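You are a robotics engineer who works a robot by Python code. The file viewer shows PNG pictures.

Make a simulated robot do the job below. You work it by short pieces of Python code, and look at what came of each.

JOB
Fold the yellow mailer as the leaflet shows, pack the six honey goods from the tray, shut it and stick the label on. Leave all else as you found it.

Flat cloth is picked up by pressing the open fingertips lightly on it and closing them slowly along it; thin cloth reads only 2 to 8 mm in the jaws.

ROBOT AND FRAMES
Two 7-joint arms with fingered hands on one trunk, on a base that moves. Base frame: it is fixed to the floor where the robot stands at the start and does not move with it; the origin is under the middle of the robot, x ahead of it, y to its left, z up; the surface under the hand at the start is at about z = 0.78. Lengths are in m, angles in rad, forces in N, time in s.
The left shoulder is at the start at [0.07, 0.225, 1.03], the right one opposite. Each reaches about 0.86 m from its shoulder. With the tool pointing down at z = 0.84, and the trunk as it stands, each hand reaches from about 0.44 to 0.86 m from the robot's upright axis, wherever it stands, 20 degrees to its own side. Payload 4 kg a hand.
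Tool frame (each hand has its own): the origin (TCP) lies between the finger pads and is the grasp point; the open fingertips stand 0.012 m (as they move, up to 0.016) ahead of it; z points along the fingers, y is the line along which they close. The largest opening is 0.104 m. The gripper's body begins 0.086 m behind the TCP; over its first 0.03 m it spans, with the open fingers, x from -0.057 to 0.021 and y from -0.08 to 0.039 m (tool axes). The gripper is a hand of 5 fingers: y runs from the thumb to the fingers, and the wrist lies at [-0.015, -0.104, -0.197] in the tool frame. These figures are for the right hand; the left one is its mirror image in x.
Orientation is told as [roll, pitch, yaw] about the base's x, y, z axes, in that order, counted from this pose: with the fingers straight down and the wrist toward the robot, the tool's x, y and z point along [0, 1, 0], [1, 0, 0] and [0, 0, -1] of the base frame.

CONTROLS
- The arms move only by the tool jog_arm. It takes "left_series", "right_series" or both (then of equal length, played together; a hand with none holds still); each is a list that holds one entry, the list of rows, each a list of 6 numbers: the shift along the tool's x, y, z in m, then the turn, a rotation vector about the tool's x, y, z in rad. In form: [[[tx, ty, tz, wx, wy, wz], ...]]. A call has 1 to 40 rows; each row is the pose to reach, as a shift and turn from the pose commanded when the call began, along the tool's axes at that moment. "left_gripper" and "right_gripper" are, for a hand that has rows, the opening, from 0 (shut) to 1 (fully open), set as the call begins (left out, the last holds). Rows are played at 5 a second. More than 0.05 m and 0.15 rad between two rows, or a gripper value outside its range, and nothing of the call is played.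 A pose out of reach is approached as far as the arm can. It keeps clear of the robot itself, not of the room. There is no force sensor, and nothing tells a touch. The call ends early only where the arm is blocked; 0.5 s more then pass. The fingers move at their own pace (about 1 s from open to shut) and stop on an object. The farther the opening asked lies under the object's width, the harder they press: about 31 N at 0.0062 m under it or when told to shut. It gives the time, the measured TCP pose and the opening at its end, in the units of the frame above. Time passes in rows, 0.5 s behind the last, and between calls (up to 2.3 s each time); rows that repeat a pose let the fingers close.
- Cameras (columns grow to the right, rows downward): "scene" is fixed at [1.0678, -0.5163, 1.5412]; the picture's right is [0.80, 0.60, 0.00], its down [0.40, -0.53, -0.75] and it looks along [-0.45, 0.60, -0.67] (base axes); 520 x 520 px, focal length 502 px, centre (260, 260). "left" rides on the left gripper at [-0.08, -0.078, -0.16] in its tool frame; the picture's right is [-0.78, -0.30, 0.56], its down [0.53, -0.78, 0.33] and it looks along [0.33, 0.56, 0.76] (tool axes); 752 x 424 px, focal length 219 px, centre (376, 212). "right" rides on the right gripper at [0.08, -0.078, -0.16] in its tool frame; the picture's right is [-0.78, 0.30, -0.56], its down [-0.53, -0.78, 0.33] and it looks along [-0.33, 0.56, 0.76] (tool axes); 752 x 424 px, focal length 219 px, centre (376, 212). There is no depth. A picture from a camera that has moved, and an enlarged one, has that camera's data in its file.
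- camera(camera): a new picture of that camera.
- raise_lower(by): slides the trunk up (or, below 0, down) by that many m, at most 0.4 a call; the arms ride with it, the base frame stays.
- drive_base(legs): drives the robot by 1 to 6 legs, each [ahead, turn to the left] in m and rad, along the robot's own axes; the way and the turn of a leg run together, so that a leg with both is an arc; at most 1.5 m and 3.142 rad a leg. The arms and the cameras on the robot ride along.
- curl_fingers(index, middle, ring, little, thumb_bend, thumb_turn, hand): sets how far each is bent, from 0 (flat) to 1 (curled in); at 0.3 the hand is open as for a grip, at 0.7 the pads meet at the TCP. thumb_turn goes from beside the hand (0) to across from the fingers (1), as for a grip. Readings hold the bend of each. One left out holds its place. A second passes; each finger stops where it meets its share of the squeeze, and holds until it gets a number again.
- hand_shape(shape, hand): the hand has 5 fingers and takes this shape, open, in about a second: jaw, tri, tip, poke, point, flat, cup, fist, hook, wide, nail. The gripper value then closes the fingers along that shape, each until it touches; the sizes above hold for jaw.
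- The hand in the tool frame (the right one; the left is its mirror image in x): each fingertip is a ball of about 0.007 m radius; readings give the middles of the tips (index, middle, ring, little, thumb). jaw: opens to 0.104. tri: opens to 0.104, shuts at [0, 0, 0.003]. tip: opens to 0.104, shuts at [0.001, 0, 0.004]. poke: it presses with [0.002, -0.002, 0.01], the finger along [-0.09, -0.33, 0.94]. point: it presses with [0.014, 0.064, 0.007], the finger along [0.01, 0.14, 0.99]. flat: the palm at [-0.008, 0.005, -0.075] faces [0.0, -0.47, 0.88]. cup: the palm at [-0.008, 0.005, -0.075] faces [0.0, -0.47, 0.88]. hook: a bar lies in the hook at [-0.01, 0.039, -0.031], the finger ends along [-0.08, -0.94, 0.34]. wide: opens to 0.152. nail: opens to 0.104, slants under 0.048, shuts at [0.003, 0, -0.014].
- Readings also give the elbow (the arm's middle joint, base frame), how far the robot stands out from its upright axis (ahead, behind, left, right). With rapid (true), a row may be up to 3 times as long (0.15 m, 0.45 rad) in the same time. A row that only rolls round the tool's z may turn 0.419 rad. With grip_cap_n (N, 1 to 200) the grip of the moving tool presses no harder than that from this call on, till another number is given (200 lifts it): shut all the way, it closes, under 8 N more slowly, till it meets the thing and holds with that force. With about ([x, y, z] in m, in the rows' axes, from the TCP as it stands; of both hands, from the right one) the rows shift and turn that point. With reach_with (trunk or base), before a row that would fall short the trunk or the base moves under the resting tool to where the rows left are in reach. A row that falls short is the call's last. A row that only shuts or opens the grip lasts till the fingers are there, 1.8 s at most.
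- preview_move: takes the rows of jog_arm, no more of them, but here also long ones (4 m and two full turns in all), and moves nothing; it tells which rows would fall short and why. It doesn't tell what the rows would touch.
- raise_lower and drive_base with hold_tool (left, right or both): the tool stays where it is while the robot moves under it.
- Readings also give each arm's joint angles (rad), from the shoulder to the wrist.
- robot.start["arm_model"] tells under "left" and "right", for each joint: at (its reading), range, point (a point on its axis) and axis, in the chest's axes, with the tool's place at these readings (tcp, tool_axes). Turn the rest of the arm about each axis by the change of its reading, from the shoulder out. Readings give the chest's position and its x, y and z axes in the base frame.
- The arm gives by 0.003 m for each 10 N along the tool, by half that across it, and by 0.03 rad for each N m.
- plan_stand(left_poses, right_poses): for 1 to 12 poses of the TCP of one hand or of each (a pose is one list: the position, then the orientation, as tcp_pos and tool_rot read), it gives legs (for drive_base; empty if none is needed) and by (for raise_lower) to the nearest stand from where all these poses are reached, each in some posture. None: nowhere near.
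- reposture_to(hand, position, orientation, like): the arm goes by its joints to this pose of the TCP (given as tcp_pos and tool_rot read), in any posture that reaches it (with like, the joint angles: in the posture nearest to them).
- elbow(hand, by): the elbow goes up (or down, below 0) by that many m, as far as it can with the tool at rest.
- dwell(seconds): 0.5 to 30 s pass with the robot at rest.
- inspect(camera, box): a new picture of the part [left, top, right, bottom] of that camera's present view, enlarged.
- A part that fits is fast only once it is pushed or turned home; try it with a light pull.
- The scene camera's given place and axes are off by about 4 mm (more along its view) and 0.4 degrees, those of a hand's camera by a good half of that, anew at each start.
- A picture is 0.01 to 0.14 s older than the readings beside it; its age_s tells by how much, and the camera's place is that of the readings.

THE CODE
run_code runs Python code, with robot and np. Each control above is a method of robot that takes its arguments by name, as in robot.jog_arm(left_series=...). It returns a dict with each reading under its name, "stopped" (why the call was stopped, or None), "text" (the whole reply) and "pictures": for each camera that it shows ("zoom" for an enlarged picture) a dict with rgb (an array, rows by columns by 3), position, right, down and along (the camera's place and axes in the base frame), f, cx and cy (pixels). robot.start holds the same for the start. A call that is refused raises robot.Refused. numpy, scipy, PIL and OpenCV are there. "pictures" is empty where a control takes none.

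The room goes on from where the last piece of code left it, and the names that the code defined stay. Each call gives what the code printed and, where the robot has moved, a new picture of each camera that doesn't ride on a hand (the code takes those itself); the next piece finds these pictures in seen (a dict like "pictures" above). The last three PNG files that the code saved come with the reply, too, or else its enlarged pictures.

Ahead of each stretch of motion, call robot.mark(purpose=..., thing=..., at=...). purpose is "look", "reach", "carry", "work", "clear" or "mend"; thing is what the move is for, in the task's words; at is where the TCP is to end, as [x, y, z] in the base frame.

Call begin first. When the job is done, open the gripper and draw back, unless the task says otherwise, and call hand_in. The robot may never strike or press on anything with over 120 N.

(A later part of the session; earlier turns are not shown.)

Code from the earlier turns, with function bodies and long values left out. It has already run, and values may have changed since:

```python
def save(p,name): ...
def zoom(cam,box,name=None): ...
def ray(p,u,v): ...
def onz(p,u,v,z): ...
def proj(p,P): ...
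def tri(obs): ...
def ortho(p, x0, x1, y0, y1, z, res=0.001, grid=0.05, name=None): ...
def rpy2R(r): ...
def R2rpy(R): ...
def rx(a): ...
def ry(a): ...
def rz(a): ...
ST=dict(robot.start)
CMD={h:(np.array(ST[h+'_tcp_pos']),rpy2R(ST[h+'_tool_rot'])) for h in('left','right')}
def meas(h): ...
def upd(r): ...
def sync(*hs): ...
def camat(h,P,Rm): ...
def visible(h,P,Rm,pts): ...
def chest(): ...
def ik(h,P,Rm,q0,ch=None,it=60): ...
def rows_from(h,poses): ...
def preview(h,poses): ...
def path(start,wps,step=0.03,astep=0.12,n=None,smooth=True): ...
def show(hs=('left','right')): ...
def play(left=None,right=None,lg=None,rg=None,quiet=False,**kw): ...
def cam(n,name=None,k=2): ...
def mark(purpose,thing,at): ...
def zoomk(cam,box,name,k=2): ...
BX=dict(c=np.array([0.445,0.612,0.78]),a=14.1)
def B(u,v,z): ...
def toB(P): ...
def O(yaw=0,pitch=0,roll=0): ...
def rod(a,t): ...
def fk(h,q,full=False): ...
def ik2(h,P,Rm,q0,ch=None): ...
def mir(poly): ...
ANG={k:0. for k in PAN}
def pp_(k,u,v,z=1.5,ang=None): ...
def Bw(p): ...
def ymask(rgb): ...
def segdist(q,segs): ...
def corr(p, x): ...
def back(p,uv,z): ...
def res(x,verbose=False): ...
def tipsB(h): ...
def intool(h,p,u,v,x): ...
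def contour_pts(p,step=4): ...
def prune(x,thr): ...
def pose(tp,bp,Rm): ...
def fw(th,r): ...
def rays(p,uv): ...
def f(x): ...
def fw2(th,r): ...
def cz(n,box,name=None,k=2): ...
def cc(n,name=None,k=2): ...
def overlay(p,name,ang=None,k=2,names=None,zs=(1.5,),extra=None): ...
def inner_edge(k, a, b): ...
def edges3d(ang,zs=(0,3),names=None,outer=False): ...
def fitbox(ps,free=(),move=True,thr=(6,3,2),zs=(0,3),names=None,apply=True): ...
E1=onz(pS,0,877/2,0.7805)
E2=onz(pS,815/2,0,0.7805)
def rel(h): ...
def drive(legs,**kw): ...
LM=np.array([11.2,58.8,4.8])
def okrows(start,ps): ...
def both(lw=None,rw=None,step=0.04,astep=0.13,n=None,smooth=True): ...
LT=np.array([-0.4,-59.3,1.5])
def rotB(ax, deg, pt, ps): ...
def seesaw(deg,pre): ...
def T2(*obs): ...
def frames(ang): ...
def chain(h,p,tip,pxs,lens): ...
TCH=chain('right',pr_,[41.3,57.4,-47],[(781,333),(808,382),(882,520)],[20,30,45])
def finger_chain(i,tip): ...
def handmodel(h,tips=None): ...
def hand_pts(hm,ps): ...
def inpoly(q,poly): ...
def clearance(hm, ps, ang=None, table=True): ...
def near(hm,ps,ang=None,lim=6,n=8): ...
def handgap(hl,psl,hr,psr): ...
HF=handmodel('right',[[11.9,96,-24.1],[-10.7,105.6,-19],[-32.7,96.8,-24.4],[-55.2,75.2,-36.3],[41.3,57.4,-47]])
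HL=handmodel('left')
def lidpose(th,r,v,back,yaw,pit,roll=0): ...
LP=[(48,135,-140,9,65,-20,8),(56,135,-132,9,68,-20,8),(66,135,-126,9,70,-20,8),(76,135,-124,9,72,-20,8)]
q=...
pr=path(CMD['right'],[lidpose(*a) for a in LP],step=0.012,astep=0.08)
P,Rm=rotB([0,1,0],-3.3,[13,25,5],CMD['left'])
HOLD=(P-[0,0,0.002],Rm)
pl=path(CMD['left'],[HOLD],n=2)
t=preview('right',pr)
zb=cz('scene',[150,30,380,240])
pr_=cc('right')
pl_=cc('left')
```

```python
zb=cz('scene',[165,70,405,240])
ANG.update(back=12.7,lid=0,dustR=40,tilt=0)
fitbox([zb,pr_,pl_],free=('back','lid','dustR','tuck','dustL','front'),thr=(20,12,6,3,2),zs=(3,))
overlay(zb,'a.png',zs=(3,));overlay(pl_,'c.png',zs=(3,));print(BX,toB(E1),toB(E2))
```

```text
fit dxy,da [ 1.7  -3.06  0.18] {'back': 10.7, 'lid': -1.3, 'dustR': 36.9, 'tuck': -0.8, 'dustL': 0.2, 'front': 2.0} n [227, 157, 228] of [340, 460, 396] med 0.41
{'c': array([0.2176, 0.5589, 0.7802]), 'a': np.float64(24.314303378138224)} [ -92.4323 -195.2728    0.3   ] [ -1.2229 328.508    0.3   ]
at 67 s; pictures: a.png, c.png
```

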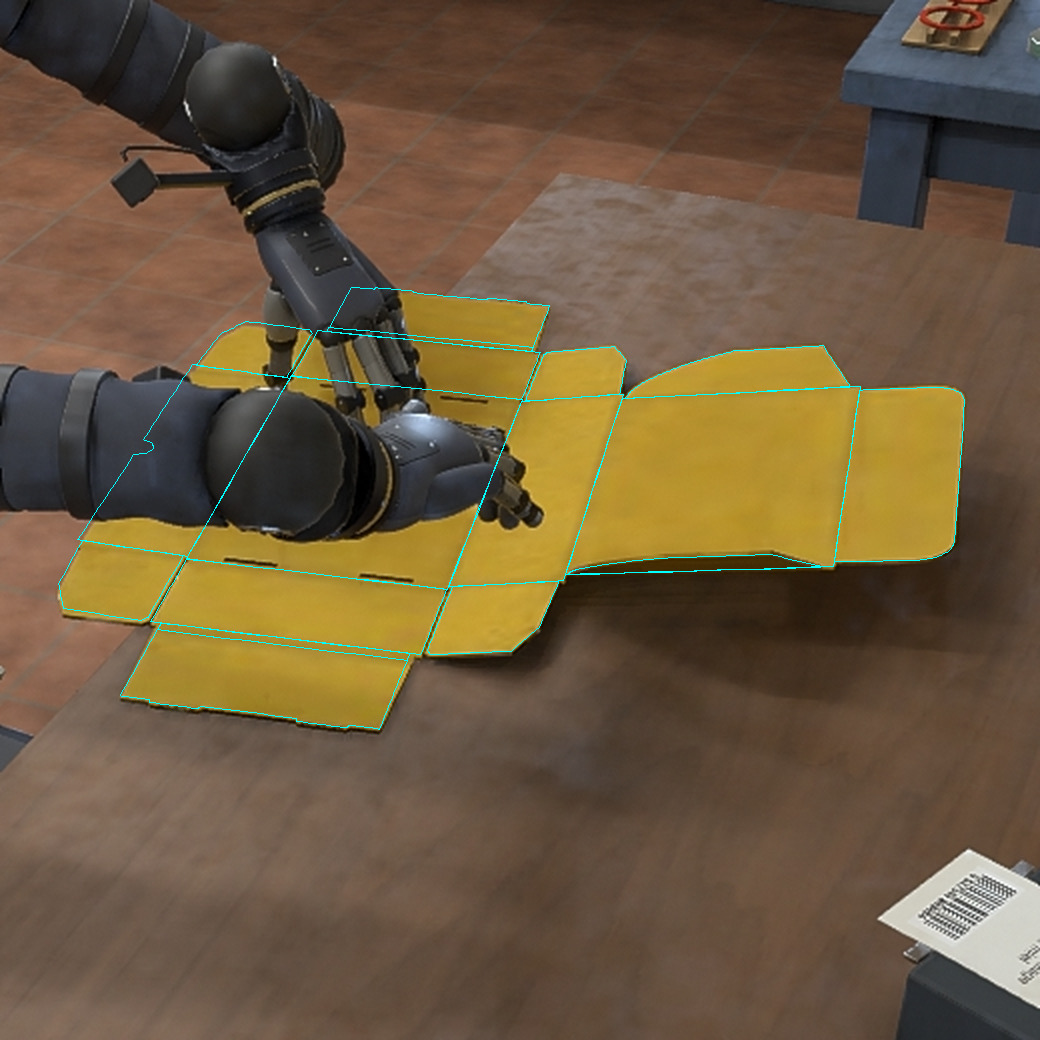

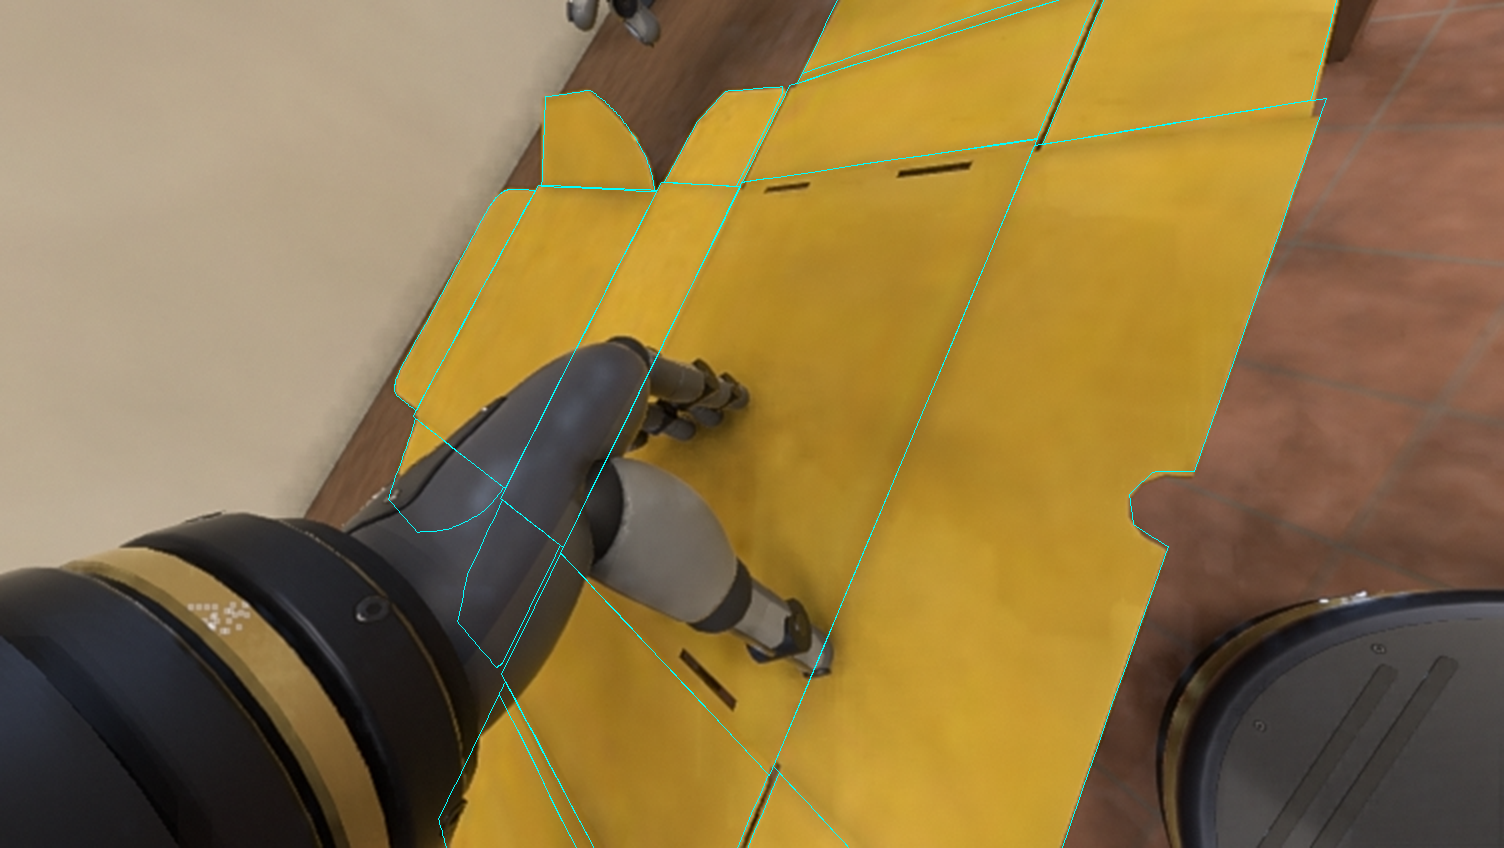

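```python
ANG.update(front=0,dustL=0,tuck=0)
r=upd(robot.curl_fingers(index=0.0,middle=0.0,ring=0.0,little=0.0,thumb_bend=1.0,thumb_turn=1.0,hand='right'))
print(np.array(ST['right_fingertips'])*1000,ST['right_bend']);show(['right'])
pr_=cc('right','a.png');zb=cz('scene',[220,105,310,195],'b.png')
```

```text
[[ 12.5  97.3 -26.1]
 [-10.3  97.3 -13.5]
 [-33.2  95.9 -22.6]
 [-55.   75.1 -36. ]
 [ 33.1  37.6 -41.1]] [0.0, 0.07, 0.01, 0.0, 1.0, 0.3]
right tcp [0.3825 0.3997 0.8542] rpy [  7.7 -19.9  86.3] err mm [-0.2 -0.3 -0.1] deg [ 0.2 -0.1 -0. ] gap 0.0494 q [ 1.46  0.67 -1.43  0.88  2.43 -1.24 -1.2 ]
at 68 s; pictures: scene, a.png, b.png
```

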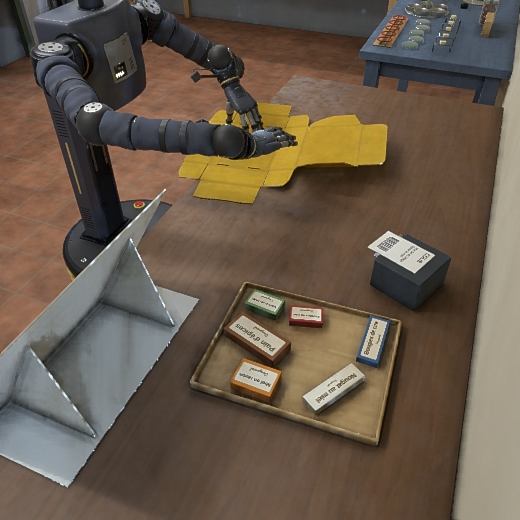

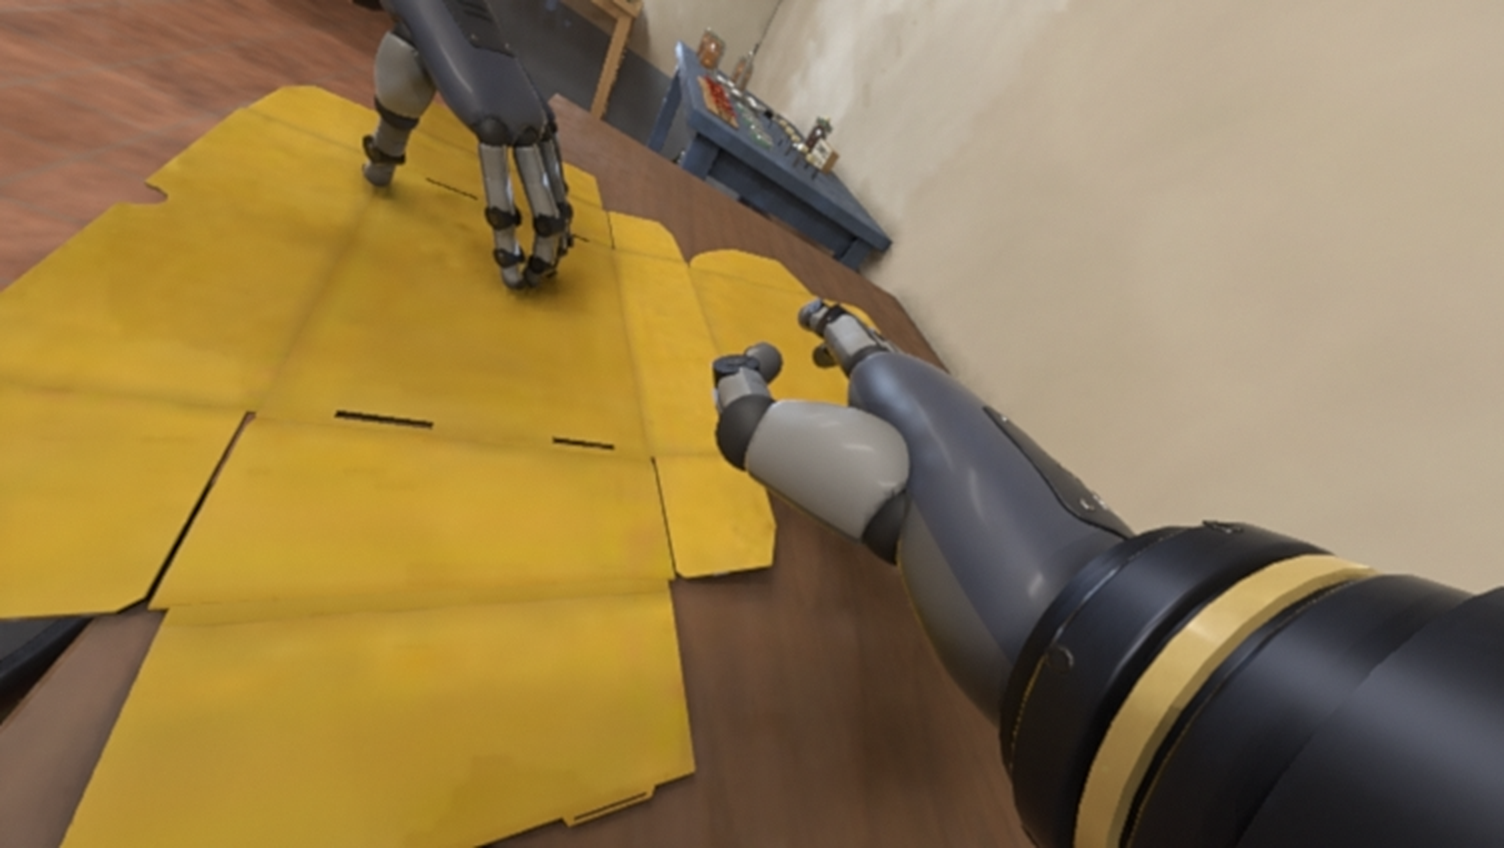

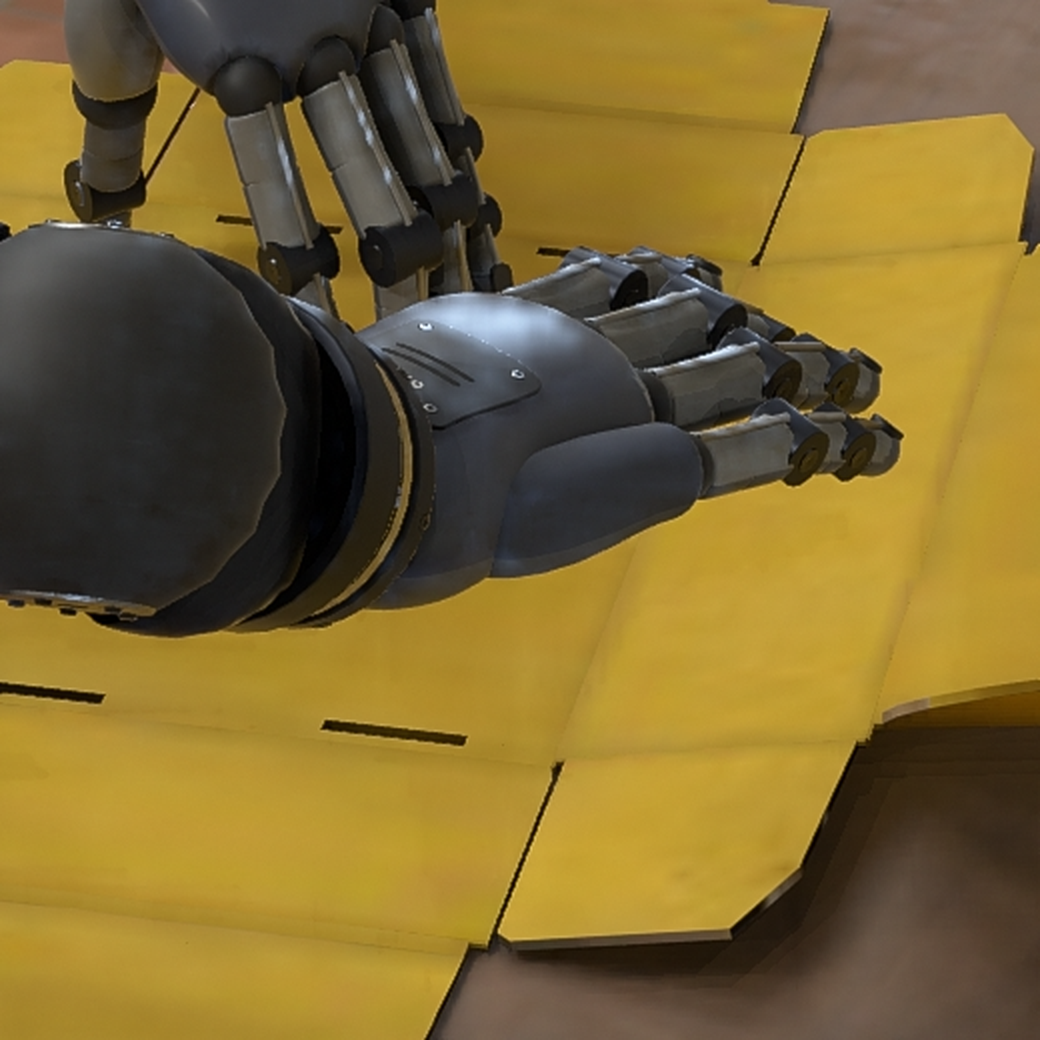

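```python
r=robot.camera(camera='right');print(r.keys());print(r['text'][:300])
pr_=cc('right','a.png')
```

```text
dict_keys(['stopped', 'text', 'taken', 'pictures'])
taken
at 68 s; pictures: a.png
```

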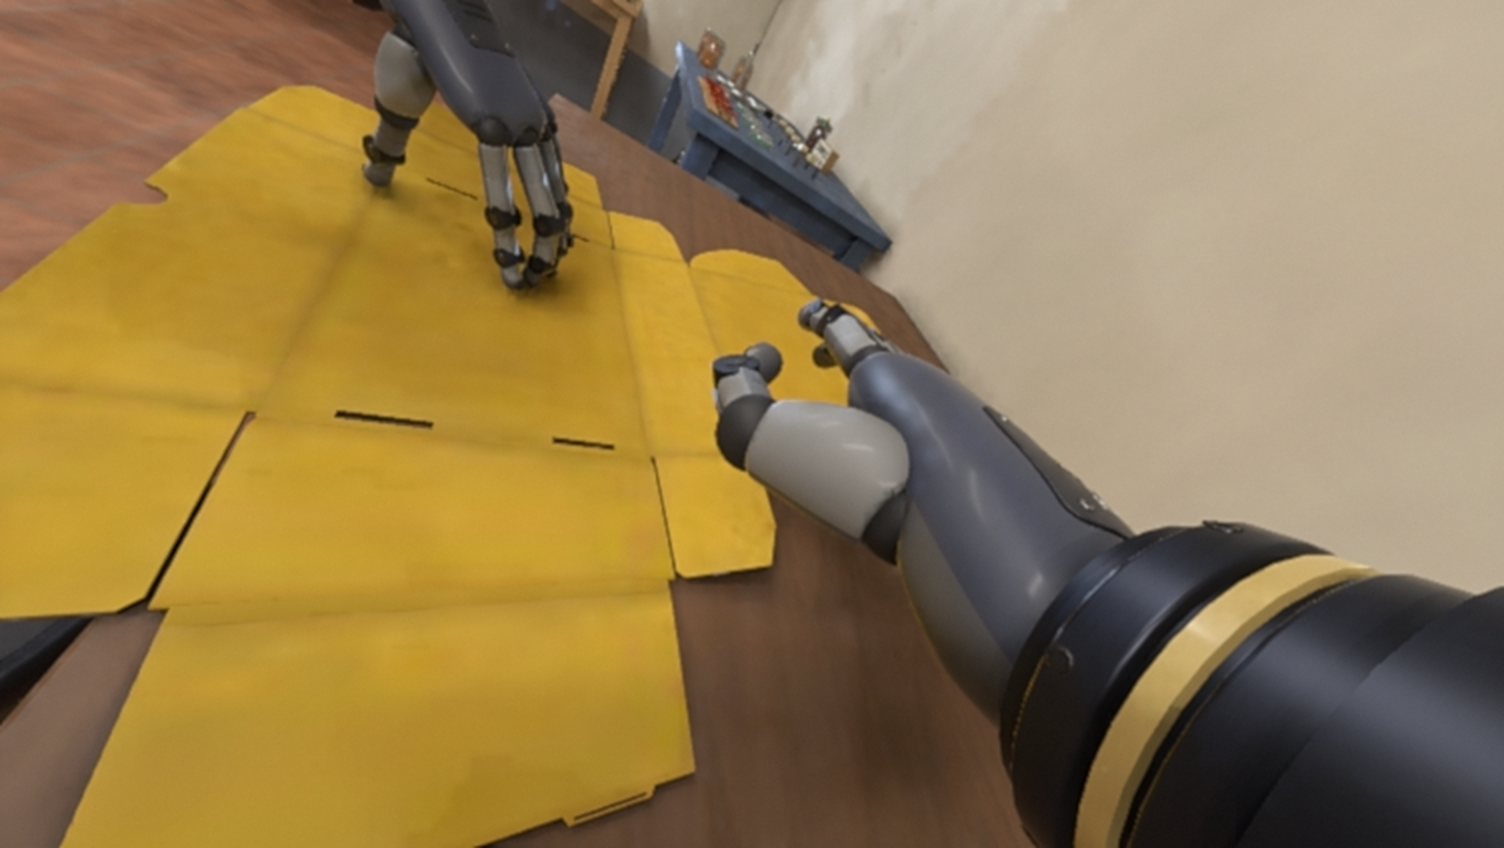

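```python
FI=np.array([12.5,97.3,-26.1])
e1,e2=toB(E1),toB(E2);fax=(e2-e1)*[1,1,0];fax/=np.linalg.norm(fax)
tl=tipsB('left');fp=e1+fax*((tl[4]-e1)@fax);fp[2]=0.5
lev=np.linalg.norm((tl[4]-fp)[:2]);print(fax,fp,lev)
Rm0=meas('left')[1];H0=pose(LT,[tl[4][0],tl[4][1],11],rotB(fax,0.3,[0,0,0],(np.zeros(3),Rm0))[1]);print(toB(H0[0]+H0[1]@LM/1000))
def seesaw(deg,pre):
    P,Rm=rotB(fax,-deg,fp,H0)
    t=toB(P+Rm@LT/1000)
    return pose(LT,t-[0,0,pre],rotB(fax,-(pre+2.5)/104*57.3,[0,0,0],(P,Rm))[1])
pl=[seesaw(0,4),seesaw(0,3),seesaw(2,3),seesaw(4,3),seesaw(6,3),seesaw(8,3),seesaw(10,3),seesaw(11,3),seesaw(12,3)]
_,pr=both(None,[pose(FI,[125,-200,135],O(52,-18)),pose(FI,[160,-235,100],O(46,-14)),pose(FI,[175,-228,62],O(44,-12))],n=len(pl))
HT=handmodel('right')
for ps in pr: print(near(HT,ps,dict(ANG,tilt=12),lim=15,n=4))
t=robot.preview_move(left_series=[rows_from('left',pl)],right_series=[rows_from('right',pr)])['text'];print(t[:200])
for a in [(200,-150,50,46,-12),(210,-100,48,48,-12),(220,-100,48,48,-12),(215,-100,48,55,-12)]:
    print(a,ik2('right',*pose(FI,a[:3],O(a[3],a[4])),ST['right_joint angles'])[:2])
```

```text
[0.1716 0.9852 0.    ] [-44.2943  81.1655   0.5   ] 44.93799564929534
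[10.2966 23.1976  8.6064]









every row is in reach
left fingertips at the last pose, as now bent (base frame): [[0.208, 0.567, 0.804], [0.213, 0.583, 0.805], [0.217, 0.599, 0.812], [0.213, 0.613, 0.831], [0.099, 0.604, 0.778]]
ri
(200, -150, 50, 46, -12) (array([ 1.139 ,  0.4893, -0.774 ,  0.8796,  1.5389, -1.1415, -0.8878]), np.float64(9.564762638975583e-06))
(210, -100, 48, 48, -12) (array([ 1.1611,  0.4092, -0.8182,  0.8589,  1.5229, -1.1103, -0.8604]), np.float64(1.0177064284907934e-05))
(220, -100, 48, 48, -12) (array([ 1.1879,  0.3676, -0.806 ,  0.7705,  1.5203, -1.1173, -0.9067]), np.float64(1.4623525390779048e-05))
(215, -100, 48, 55, -12) (array([ 1.2729,  0.2685, -0.7421,  0.4907,  1.5537, -1.2337, -1.1734]), np.float64(0.00010327478800664704))
at 68 s; pictures: scene
```

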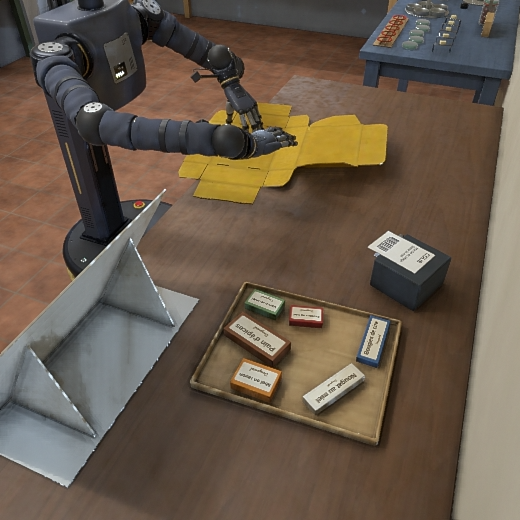

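```python
FLT=np.array([[11.9,96,-24.1],[-10.7,105.6,-19],[-32.7,96.8,-24.4],[-55.2,75.2,-36.3],[41.3,57.4,-47]])
HLF=handmodel('left',FLT*[-1,1,1]);LFM=np.array([10.7,105.6,-19])
TCH0=TCH.copy()
TC2=chain('right',pr_,[33.1,37.6,-41.1],[(735,368),(742,428),(885,530)],[20,30,45]);print(TC2)
TCH=TC2;HT=handmodel('right',[[12.5,97.3,-26.1],[-10.7,105.6,-19],[-33,96,-23],[-55,75,-36],[33.1,37.6,-41.1]]);TCH=TCH0
keep=dict(BX);BX.update(a=14.4)
LP=[(10.7,145,-103,12,78,-14),(20,145,-101,12,78,-16),(35,145,-100,11,80,-20),(55,145,-100,10,85,-22),(75,140,-100,10,92,-22),(90,135,-100,10,95,-22),(110,130,-100,10,92,-20),(125,125,-100,10,88,-15),(142,120,-100,10,85,-10)]
for D,tz in((450,1.03),(450,1.11),(470,1.07)):
    ch=(Bw([-D,10,0])*[1,1,0]+[0,0,tz],rz(14.3));print('D',D,tz)
    for yaw,pit in((-30,-15),(-42,-15),(-42,-22)):
        ps=pose(LFM,[0,-30,8],O(yaw,pit));q,e,el=ik2('left',*ps,ST['left_joint angles'],ch)
        print('  L',yaw,pit,q.round(1),round(e,3),toB(el).round(),near(HLF,ps,dict(ANG,back=140,lid=4),lim=25,n=40).replace('-base','').count('lid'),[s for s in near(HLF,ps,dict(ANG,back=140,lid=4),lim=25,n=60).split() if 'lid' in s or 'tuck' in s or 'dust' in s or 'back' in s][:4])
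    q=ST['right_joint angles']
    for a in LP:
        ps=lidpose(*a);q,e,el=ik2('right',*ps,q,ch)
        print('  R',a,q.round(1),round(e,3),near(HT,ps,dict(ANG,back=a[0]-(a[0]>15)*2,lid=(a[0]>15)*4-1),n=5) if D==470 else '')
BX.update(keep)
```

```text
[[ 33.1     37.6    -41.1   ]
 [ 45.3435  23.9499 -49.0858]
 [ 39.3761  -3.1112 -60.5787]
 [  2.9022 -21.6526 -85.3998]]
D 450 1.03
  L -30 -15 [ 0.3  0.4 -1.   2.5 -0.  -1.5  0.7] 0.0 [-274.  354.  -40.] 0 []
  L -42 -15 [ 0.6  0.7 -1.2  2.5  0.3 -1.2  0.8] 0.0 [-218.  438.   45.] 5 ['wrist-tuck:21i', 'littleP-lid:21i', 'littleM-lid:21i', 'ringP-lid:23i']
  L -42 -22 [ 0.3  0.7 -1.   2.4  0.1 -1.   0.6] 0.0 [-283.  430.    1.] 0 []
  R (10.7, 145, -103, 12, 78, -14) [ 1.1  0.5 -0.8  0.7  1.7 -1.4 -1.4] 0.0 
  R (20, 145, -101, 12, 78, -16) [ 1.1  0.5 -0.8  0.8  1.8 -1.4 -1.3] 0.0 
  R (35, 145, -100, 11, 80, -20) [ 1.1  0.5 -0.7  0.9  1.8 -1.4 -1.3] 0.0 
  R (55, 145, -100, 10, 85, -22) [ 1.1  0.6 -0.8  1.   1.9 -1.5 -1.3] 0.0 
  R (75, 140, -100, 10, 92, -22) [ 1.2  0.7 -0.8  1.1  2.  -1.5 -1.3] 0.0 
  R (90, 135, -100, 10, 95, -22) [ 1.1  0.7 -0.8  1.2  2.1 -1.5 -1.2] 0.0 
  R (110, 130, -100, 10, 92, -20) [ 1.   0.9 -0.8  1.5  2.1 -1.4 -1.1] 0.0 
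  R (125, 125, -100, 10, 88, -15) [ 0.9  1.  -0.8  1.7  2.  -1.3 -1. ] 0.0 
  R (142, 120, -100, 10, 85, -10) [ 0.9  1.1 -0.8  1.9  1.9 -1.2 -0.9] 0.0 
D 450 1.11
  L -30 -15 [ 0.1  0.5 -1.   2.3 -0.2 -1.2  0.6] 0.0 [-341.  364.   28.] 0 []
  L -42 -15 [ 0.3  0.7 -1.   2.3  0.1 -1.   0.6] 0.0 [-301.  421.   69.] 5 ['wrist-tuck:21i', 'littleP-lid:21i', 'littleM-lid:21i', 'ringP-lid:23i']
  L -42 -22 [ 0.1  0.7 -1.   2.2 -0.  -0.8  0.6] 0.0 [-329.  425.   65.] 0 []
  R (10.7, 145, -103, 12, 78, -14) [ 1.1  0.3 -0.6  0.4  1.6 -1.4 -1.6] 0.0 
  R (20, 145, -101, 12, 78, -16) [ 1.1  0.4 -0.7  0.6  1.7 -1.4 -1.5] 0.0 
  R (35, 145, -100, 11, 80, -20) [ 1.   0.4 -0.7  0.7  1.8 -1.4 -1.5] 0.0 
  R (55, 145, -100, 10, 85, -22) [ 1.   0.5 -0.7  0.9  1.9 -1.4 -1.4] 0.0 
  R (75, 140, -100, 10, 92, -22) [ 1.   0.6 -0.8  1.   2.  -1.5 -1.4] 0.0 
  R (90, 135, -100, 10, 95, -22) [ 1.   0.7 -0.8  1.2  2.  -1.5 -1.4] 0.0 
  R (110, 130, -100, 10, 92, -20) [ 0.8  0.8 -0.7  1.5  2.  -1.4 -1.2] 0.0 
  R (125, 125, -100, 10, 88, -15) [ 0.7  0.9 -0.7  1.7  1.9 -1.3 -1.1] 0.0 
  R (142, 120, -100, 10, 85, -10) [ 0.7  1.  -0.7  1.8  1.8 -1.2 -1. ] 0.0 
D 470 1.07
  L -30 -15 [ 0.3  0.5 -1.   2.4 -0.  -1.3  0.7] 0.0 [-312.  364.   -1.] 0 []
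  L -42 -15 [ 0.5  0.7 -1.1  2.3  0.2 -1.1  0.6] 0.0 [-271.  429.   55.] 5 ['wrist-tuck:21i', 'littleP-lid:21i', 'littleM-lid:21i', 'ringP-lid:23i']
  L -42 -22 [ 0.3  0.7 -1.   2.3  0.1 -0.9  0.6] 0.0 [-319.  424.   31.] 0 []
  R (10.7, 145, -103, 12, 78, -14) [ 1.2  0.2 -0.5  0.2  1.5 -1.4 -1.6] 0.002 indexP-dustR:-11i middleP-dustR:-11o middleM-lid:-9o ringP-dustR:-9o ringM-dustR:-9o
  R (20, 145, -101, 12, 78, -16) [ 1.2  0.3 -0.7  0.4  1.6 -1.4 -1.5] 0.0 indexP-dustR:-11o middleP-dustR:-10o middleM-dustR:-10o middleM-lid:-8i indexM-lid:-7i
  R (35, 145, -100, 11, 80, -20) [ 1.1  0.4 -0.7  0.6  1.8 -1.4 -1.5] 0.0 indexP-dustR:-10i indexM-lid:-8i indexD-lid:-8i indexM-dustR:-6i middleM-lid:-4o
  R (55, 145, -100, 10, 85, -22) [ 1.1  0.5 -0.7  0.8  1.9 -1.5 -1.4] 0.0 indexP-dustR:-9o indexM-dustR:-9o indexM-lid:-9o indexD-lid:-9o indexD-dustR:1i
  R (75, 140, -100, 10, 92, -22) [ 1.1  0.6 -0.8  0.9  2.  -1.5 -1.4] 0.0 indexM-lid:-5o indexM-dustR:-4o indexD-lid:-4o indexP-dustR:-0o indexD-dustR:2i
  R (90, 135, -100, 10, 95, -22) [ 1.1  0.7 -0.8  1.1  2.1 -1.5 -1.3] 0.0 indexD-lid:-0o indexM-lid:-0o indexM-dustR:1o indexD-dustR:5o
  R (110, 130, -100, 10, 92, -20) [ 0.9  0.8 -0.8  1.4  2.  -1.4 -1.2] 0.0 indexD-lid:-0o indexM-lid:3o indexM-dustR:5o thumbD-dustR:5o thumbP-dustR:5o
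  R (125, 125, -100, 10, 88, -15) [ 0.9  0.9 -0.8  1.6  2.  -1.3 -1.1] 0.0 indexD-lid:-0o thumbD-dustR:5o thumbP-dustR:6o indexM-lid:6o
  R (142, 120, -100, 10, 85, -10) [ 0.8  1.  -0.8  1.8  1.9 -1.2 -0.9] 0.0 indexD-lid:-0o
at 68 s; pictures: none, as the robot has not moved
```

```python
FM=np.array([-10.7,105.6,-19])
tl=tipsB('left');piv=tl[1]*[1,1,0]
Lrel=pose(LM,[tl[1][0],tl[1][1],8.5],rotB(fax,1.5,[0,0,0],(np.zeros(3),meas('left')[1]))[1])
Rq=O(58,0)
p0=pose(FM,[89,-248,7],Rq)
pl,pr=both([Lrel],[pose(FI,[100,-200,120],O(60,-12)),pose(FM,[96,-248,50],O(58,-2)),pose(FM,[94,-248,14],Rq)])
pl=path(CMD['left'],[Lrel],n=3)
pr+=[pose(FM,[92,-248,8],Rq),p0]+[rotB([0,0,1],-a,piv,p0) for a in(1,3,5.5,8,9.8,10.5)]
for ps in pr[3:-6]: print(near(HT,ps,lim=6,n=4))
t=robot.preview_move(right_series=[rows_from('right',pr)])['text'];print(len(pr),t[:60])
if t.startswith('every'):
    mark('mend','square the yellow mailer',pr[-1][0])
    play(left=pl,right=pr)
    print(np.array(ST['right_fingertips'])*1000,ST['right_bend'],tipsB('right').round(1))
    c=Bw(piv);BX['c']=c+rz(-10)@(BX['c']-c);BX['a']-=10
    zb=cz('scene',[160,70,400,245]);pr_=cc('right');pl_=cc('left')
    fitbox([zb,pr_,pl_],free=('back','dustR'),thr=(20,12,6,3,2),zs=(3,))
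    overlay(zb,'a.png',zs=(3,));overlay(pr_,'c.png',zs=(3,));print(BX,toB(E1),toB(E2),toB(ST['chest position']))
```

```text
middleD-table:0i ringD-table:4i middleD-inR:5i indexD-inR:5i
middleD-table:-1i middleD-inR:2i ringD-table:3i indexD-inR:4i
13 every row is in reach
right fingertips at the last pose, as 
left tcp [0.1566 0.588  0.7949] rpy [ -0.3   0.8 -15.1] err mm [-1.1  1.5  0.7] deg [ 0.1  0.1 -0.2] gap 0.1037 q [ 0.91  0.48 -0.94  2.08  0.72 -1.58  0.68]
right tcp [0.3161 0.2435 0.7694] rpy [ 0.1 -0.2 71.9] err mm [0.3 0.8 1.2] deg [0.2 0.  0.1] gap 0.0506 q [ 1.5   1.17 -1.66  1.52  2.02 -0.92 -0.84]
[[ 11.9  95.  -24. ]
 [-11.1 106.6 -18.9]
 [-31.3  99.5 -24.7]
 [-56.   76.  -37.1]
 [ 38.7  40.2 -48.2]] [0.0, 0.0, 0.0, 0.0, 1.0, 0.06] [[  15.2 -249.9   13.5]
 [  40.  -256.8    8.4]
 [  50.1 -275.7   14.2]
 [  52.5 -309.7   26.5]
 [ -41.6 -272.3   37.6]]
fit dxy,da [0.61 0.15 8.64] {'back': 11.3, 'dustR': 37.3} n [202, 143, 234] of [351, 283, 412] med 0.5
{'c': array([0.2141, 0.5594, 0.7802]), 'a': np.float64(22.952467626716867)} [ -84.7831 -199.1931    0.3   ] [ -6.0478 326.6075   0.3   ] [-527.3586   84.7068  248.8   ]
at 72 s; pictures: scene, a.png, c.png
```

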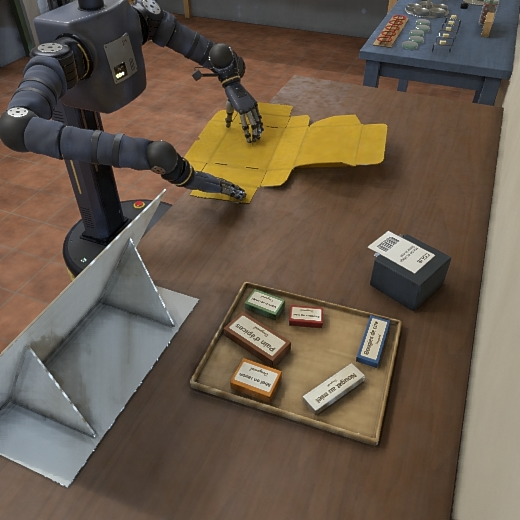

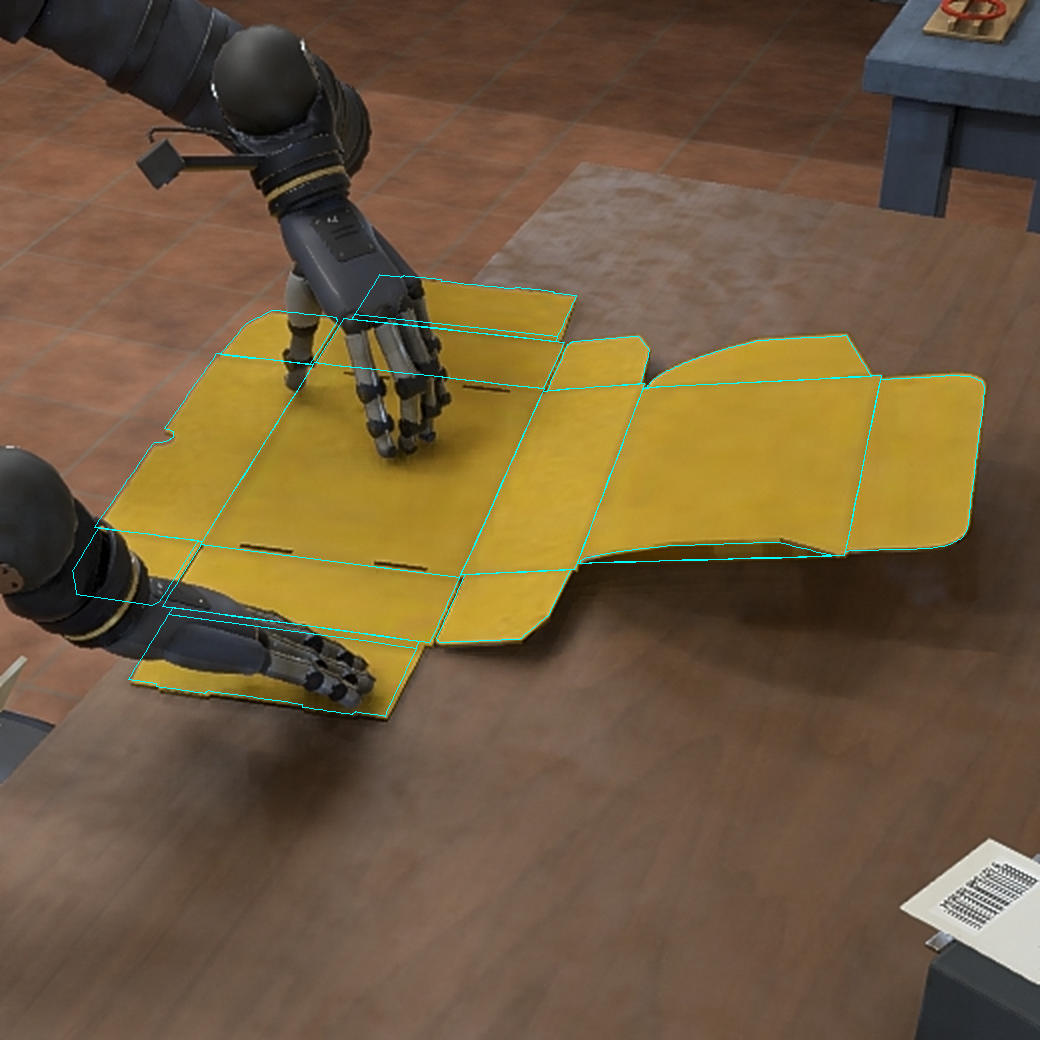

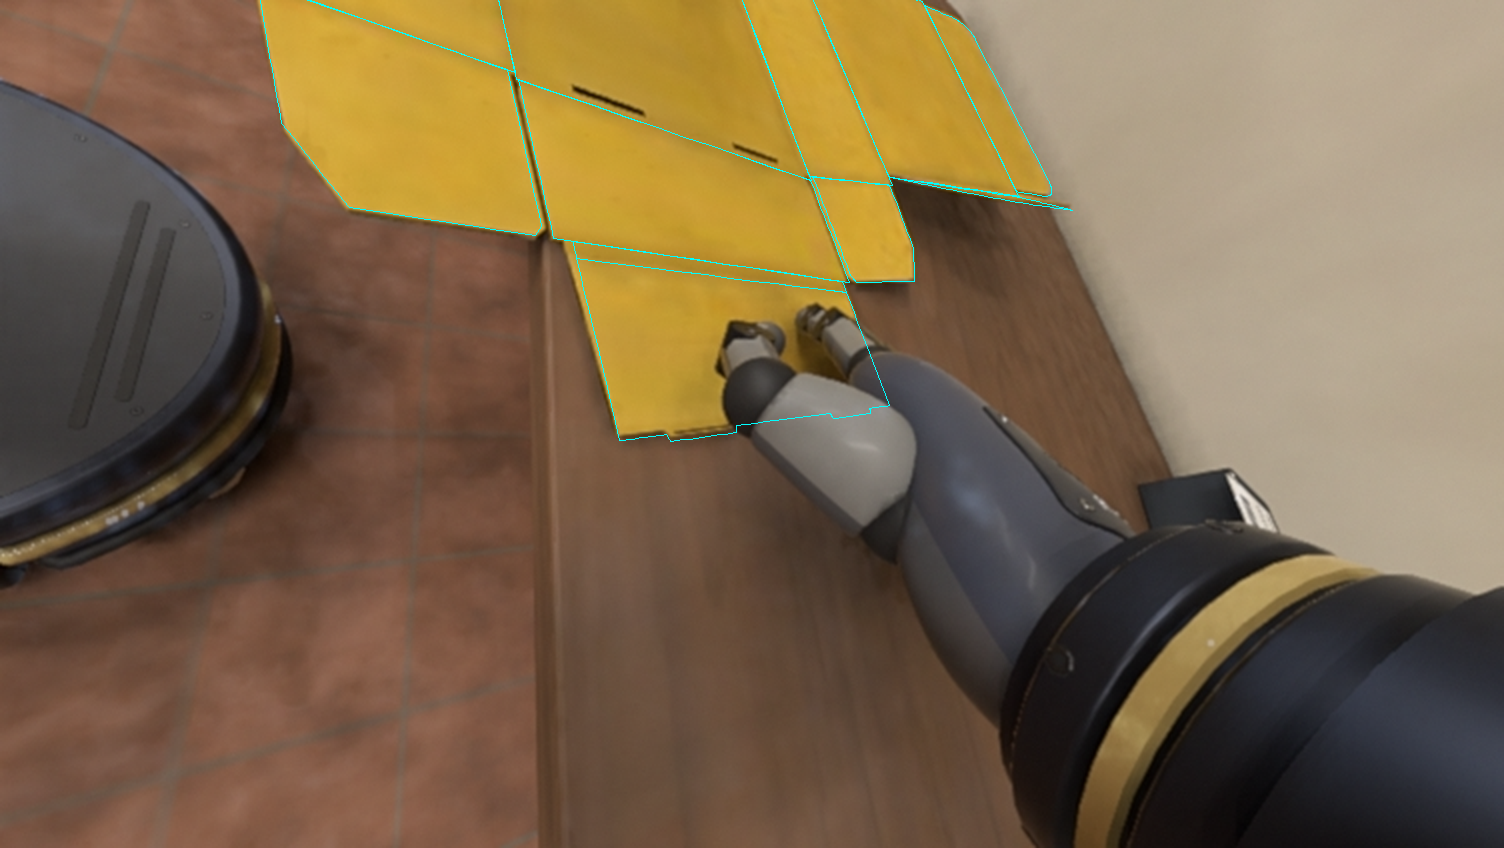

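```python
Rq=O(55,3)
p0=pose(FM,[89,-250,3.5],Rq)
pv=np.array([70,90,0])
pl,pr=both([(CMD['left'][0]+[0,0,0.025],CMD['left'][1]),pose(LFM,[-40,-10,75],O(-46,-15))],[(CMD['right'][0]+[0,0,0.012],CMD['right'][1]),pose(FM,[90,-250,18],Rq),pose(FM,[95,-250,9],Rq)],n=6)
print([near(HL,ps,lim=8,n=2) for ps in pl])
pr+=[pose(FM,[93,-250,4.5],Rq),p0]+[rotB([0,0,1],-a,pv,p0) for a in(1,3,5.5,7.5,8.7,9.1)]
t=robot.preview_move(right_series=[rows_from('right',pr)],left_series=[rows_from('left',pl+[pl[-1]]*(len(pr)-len(pl)))])['text'];print(len(pr),t[:60])
```

```text
['', '', '', '', '', 'thumbD-front:3i']
14 every row is in reach
left fingertips at the last pose, as n
at 72 s; pictures: scene
```

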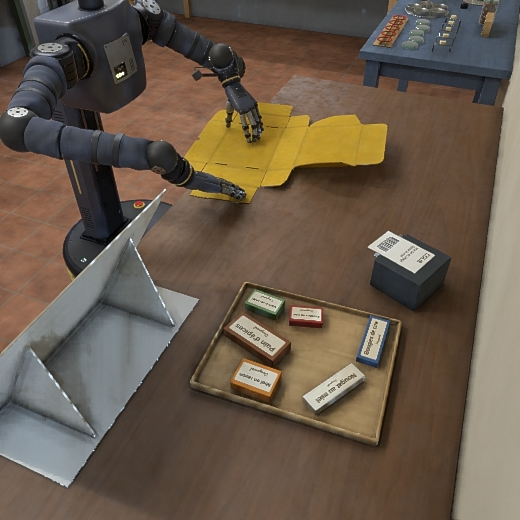

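```python
pl=path(CMD['left'],[(CMD['left'][0]+[0,0,0.025],CMD['left'][1]),pose(LFM,[-50,-10,100],O(-46,-15))],n=7)
assert okrows(CMD['left'],pl)
play(left=pl,right=pr)
print(np.array(ST['right_fingertips'])*1000,ST['right_bend'],tipsB('right').round(1))
c=Bw(pv);BX['c']=c+rz(-8)@(BX['c']-c);BX['a']-=8
zb=cz('scene',[160,70,400,245]);pr_=cc('right');pl_=cc('left')
fitbox([zb,pr_,pl_],free=('back','dustR'),thr=(30,20,12,6,3,2),zs=(3,))
overlay(zb,'a.png',zs=(3,));print(BX,toB(E1),toB(E2),toB(ST['chest position']))
```

```text
left tcp [0.0788 0.56   0.8349] rpy [ -0.2 -14.7 -23. ] err mm [0.3 1.2 0.4] deg [-0.   0.3  0. ] gap 0.1037 q [ 0.78  0.6  -0.91  2.49  0.56 -1.51  0.74]
right tcp [0.2961 0.2493 0.7698] rpy [ 0.5  2.7 68.6] err mm [ 1.1  0.8 -0.5] deg [ 0.5  0.3 -0.2] gap 0.0507 q [ 1.55  1.2  -1.72  1.64  1.91 -0.9  -0.65]
[[ 11.9  95.  -24. ]
 [-10.5 107.1 -21.4]
 [-31.3  99.5 -24.7]
 [-56.   76.  -37.1]
 [ 38.2  40.6 -47.6]] [0.0, 0.0, 0.0, 0.0, 0.96, 0.06] [[  13.3 -240.6    9.2]
 [  37.6 -247.7    5.9]
 [  47.3 -267.5    9.3]
 [  49.1 -301.2   22.6]
 [ -42.6 -260.4   35.5]]
fit dxy,da [-3.17 -0.55  0.12] {'back': 13.4, 'dustR': 36.4} n [238, 172, 159] of [339, 347, 343] med 0.54
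{'c': array([0.1959, 0.564 , 0.7802]), 'a': np.float64(15.067487948793634)} [ -40.2601 -218.123     0.3   ] [-34.4011 313.5077   0.3   ] [-517.2637    2.081   250.2   ]
at 75 s; pictures: scene, a.png
```

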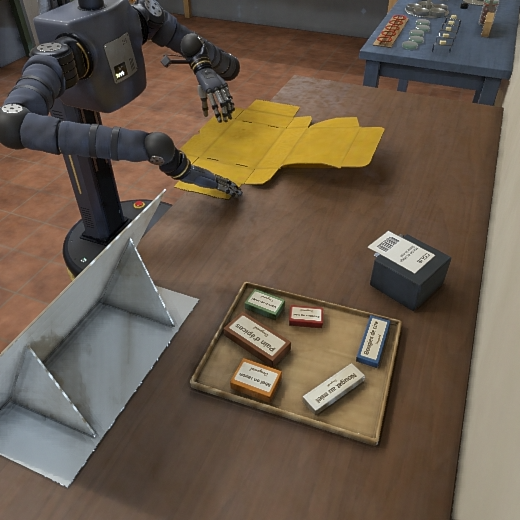

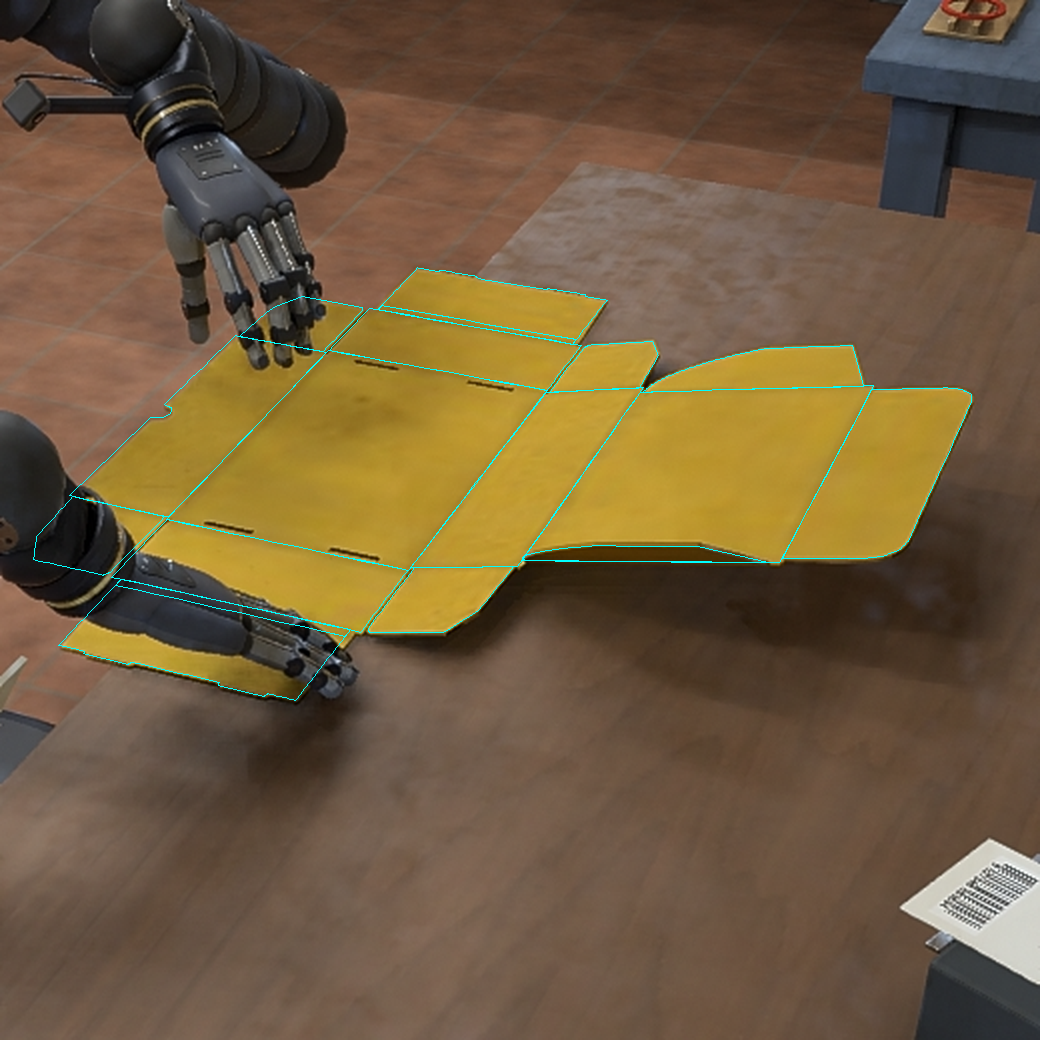

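```python
_,pr=both(None,[(CMD['right'][0]+[0.005,0,0.012],CMD['right'][1]),pose(FI,[150,-240,35],O(66,-12))],n=4)
t=preview('right',pr);print(t[:50])
mark('reach','yellow mailer lid and base',pr[-1][0])
if t.startswith('every'):
    play(right=pr)
    r=upd(robot.hand_shape(shape='flat',hand='left'))
    r=upd(robot.drive_base(legs=[[0.067,0]]));print(r['stopped'],toB(ST['chest position']));sync();show()
    print(np.array(ST['left_fingertips'])*1000,ST['left_bend'],np.array(ST['right_fingertips'])*1000,ST['right_bend'])
    print(tipsB('left').round(1),tipsB('right').round(1))
    pr_=cc('right','a.png')
```

```text
every row is in reach
right fingertips at the last
right tcp [0.4015 0.2829 0.7689] rpy [  0.2 -12.4  81. ] err mm [-0.1  2.3 -0.5] deg [ 0.4  0.2 -0. ] gap 0.0503 q [ 1.38  0.86 -1.52  0.93  2.37 -1.11 -1.36]
None [-450.5508    1.0014  249.2   ]
left tcp [0.1423 0.5762 0.8353] rpy [ -0.2 -14.7 -23. ] err mm [0. 0. 0.] deg [0. 0. 0.] gap 0.0 q [ 0.78  0.6  -0.92  2.49  0.56 -1.5   0.74]
right tcp [0.4657 0.2983 0.7701] rpy [ -0.1 -12.1  81. ] err mm [0. 0. 0.] deg [0. 0. 0.] gap 0.0503 q [ 1.38  0.86 -1.52  0.94  2.37 -1.11 -1.36]
[[-11.2  93.1 -20.1]
 [ 10.7 106.  -18.6]
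 [ 32.2  97.6 -24. ]
 [ 54.1  74.7 -33.3]
 [-40.5  57.5 -47.1]] [0.01, 0.0, 0.0, 0.02, 0.7, 0.0] [[ 11.9  95.  -24. ]
 [-10.5 107.1 -21.4]
 [-31.3  99.5 -24.7]
 [-56.   76.  -37.1]
 [ 38.4  39.9 -47.2]] [0.0, 0.0, 0.0, 0.0, 0.98, 0.06]
[[ 11.4 -35.3  98.2]
 [ 35.1 -26.  100. ]
 [ 40.8  -3.2 103. ]
 [ 35.1  29.1 106.1]
 [-39.1 -32.9 115.4]] [[ 216.3 -241.6   33.3]
 [ 241.8 -239.4   33.4]
 [ 257.5 -255.3   35. ]
 [ 269.6 -288.7   42.3]
 [ 168.1 -284.4   44.4]]
at 79 s; pictures: scene, a.png
```

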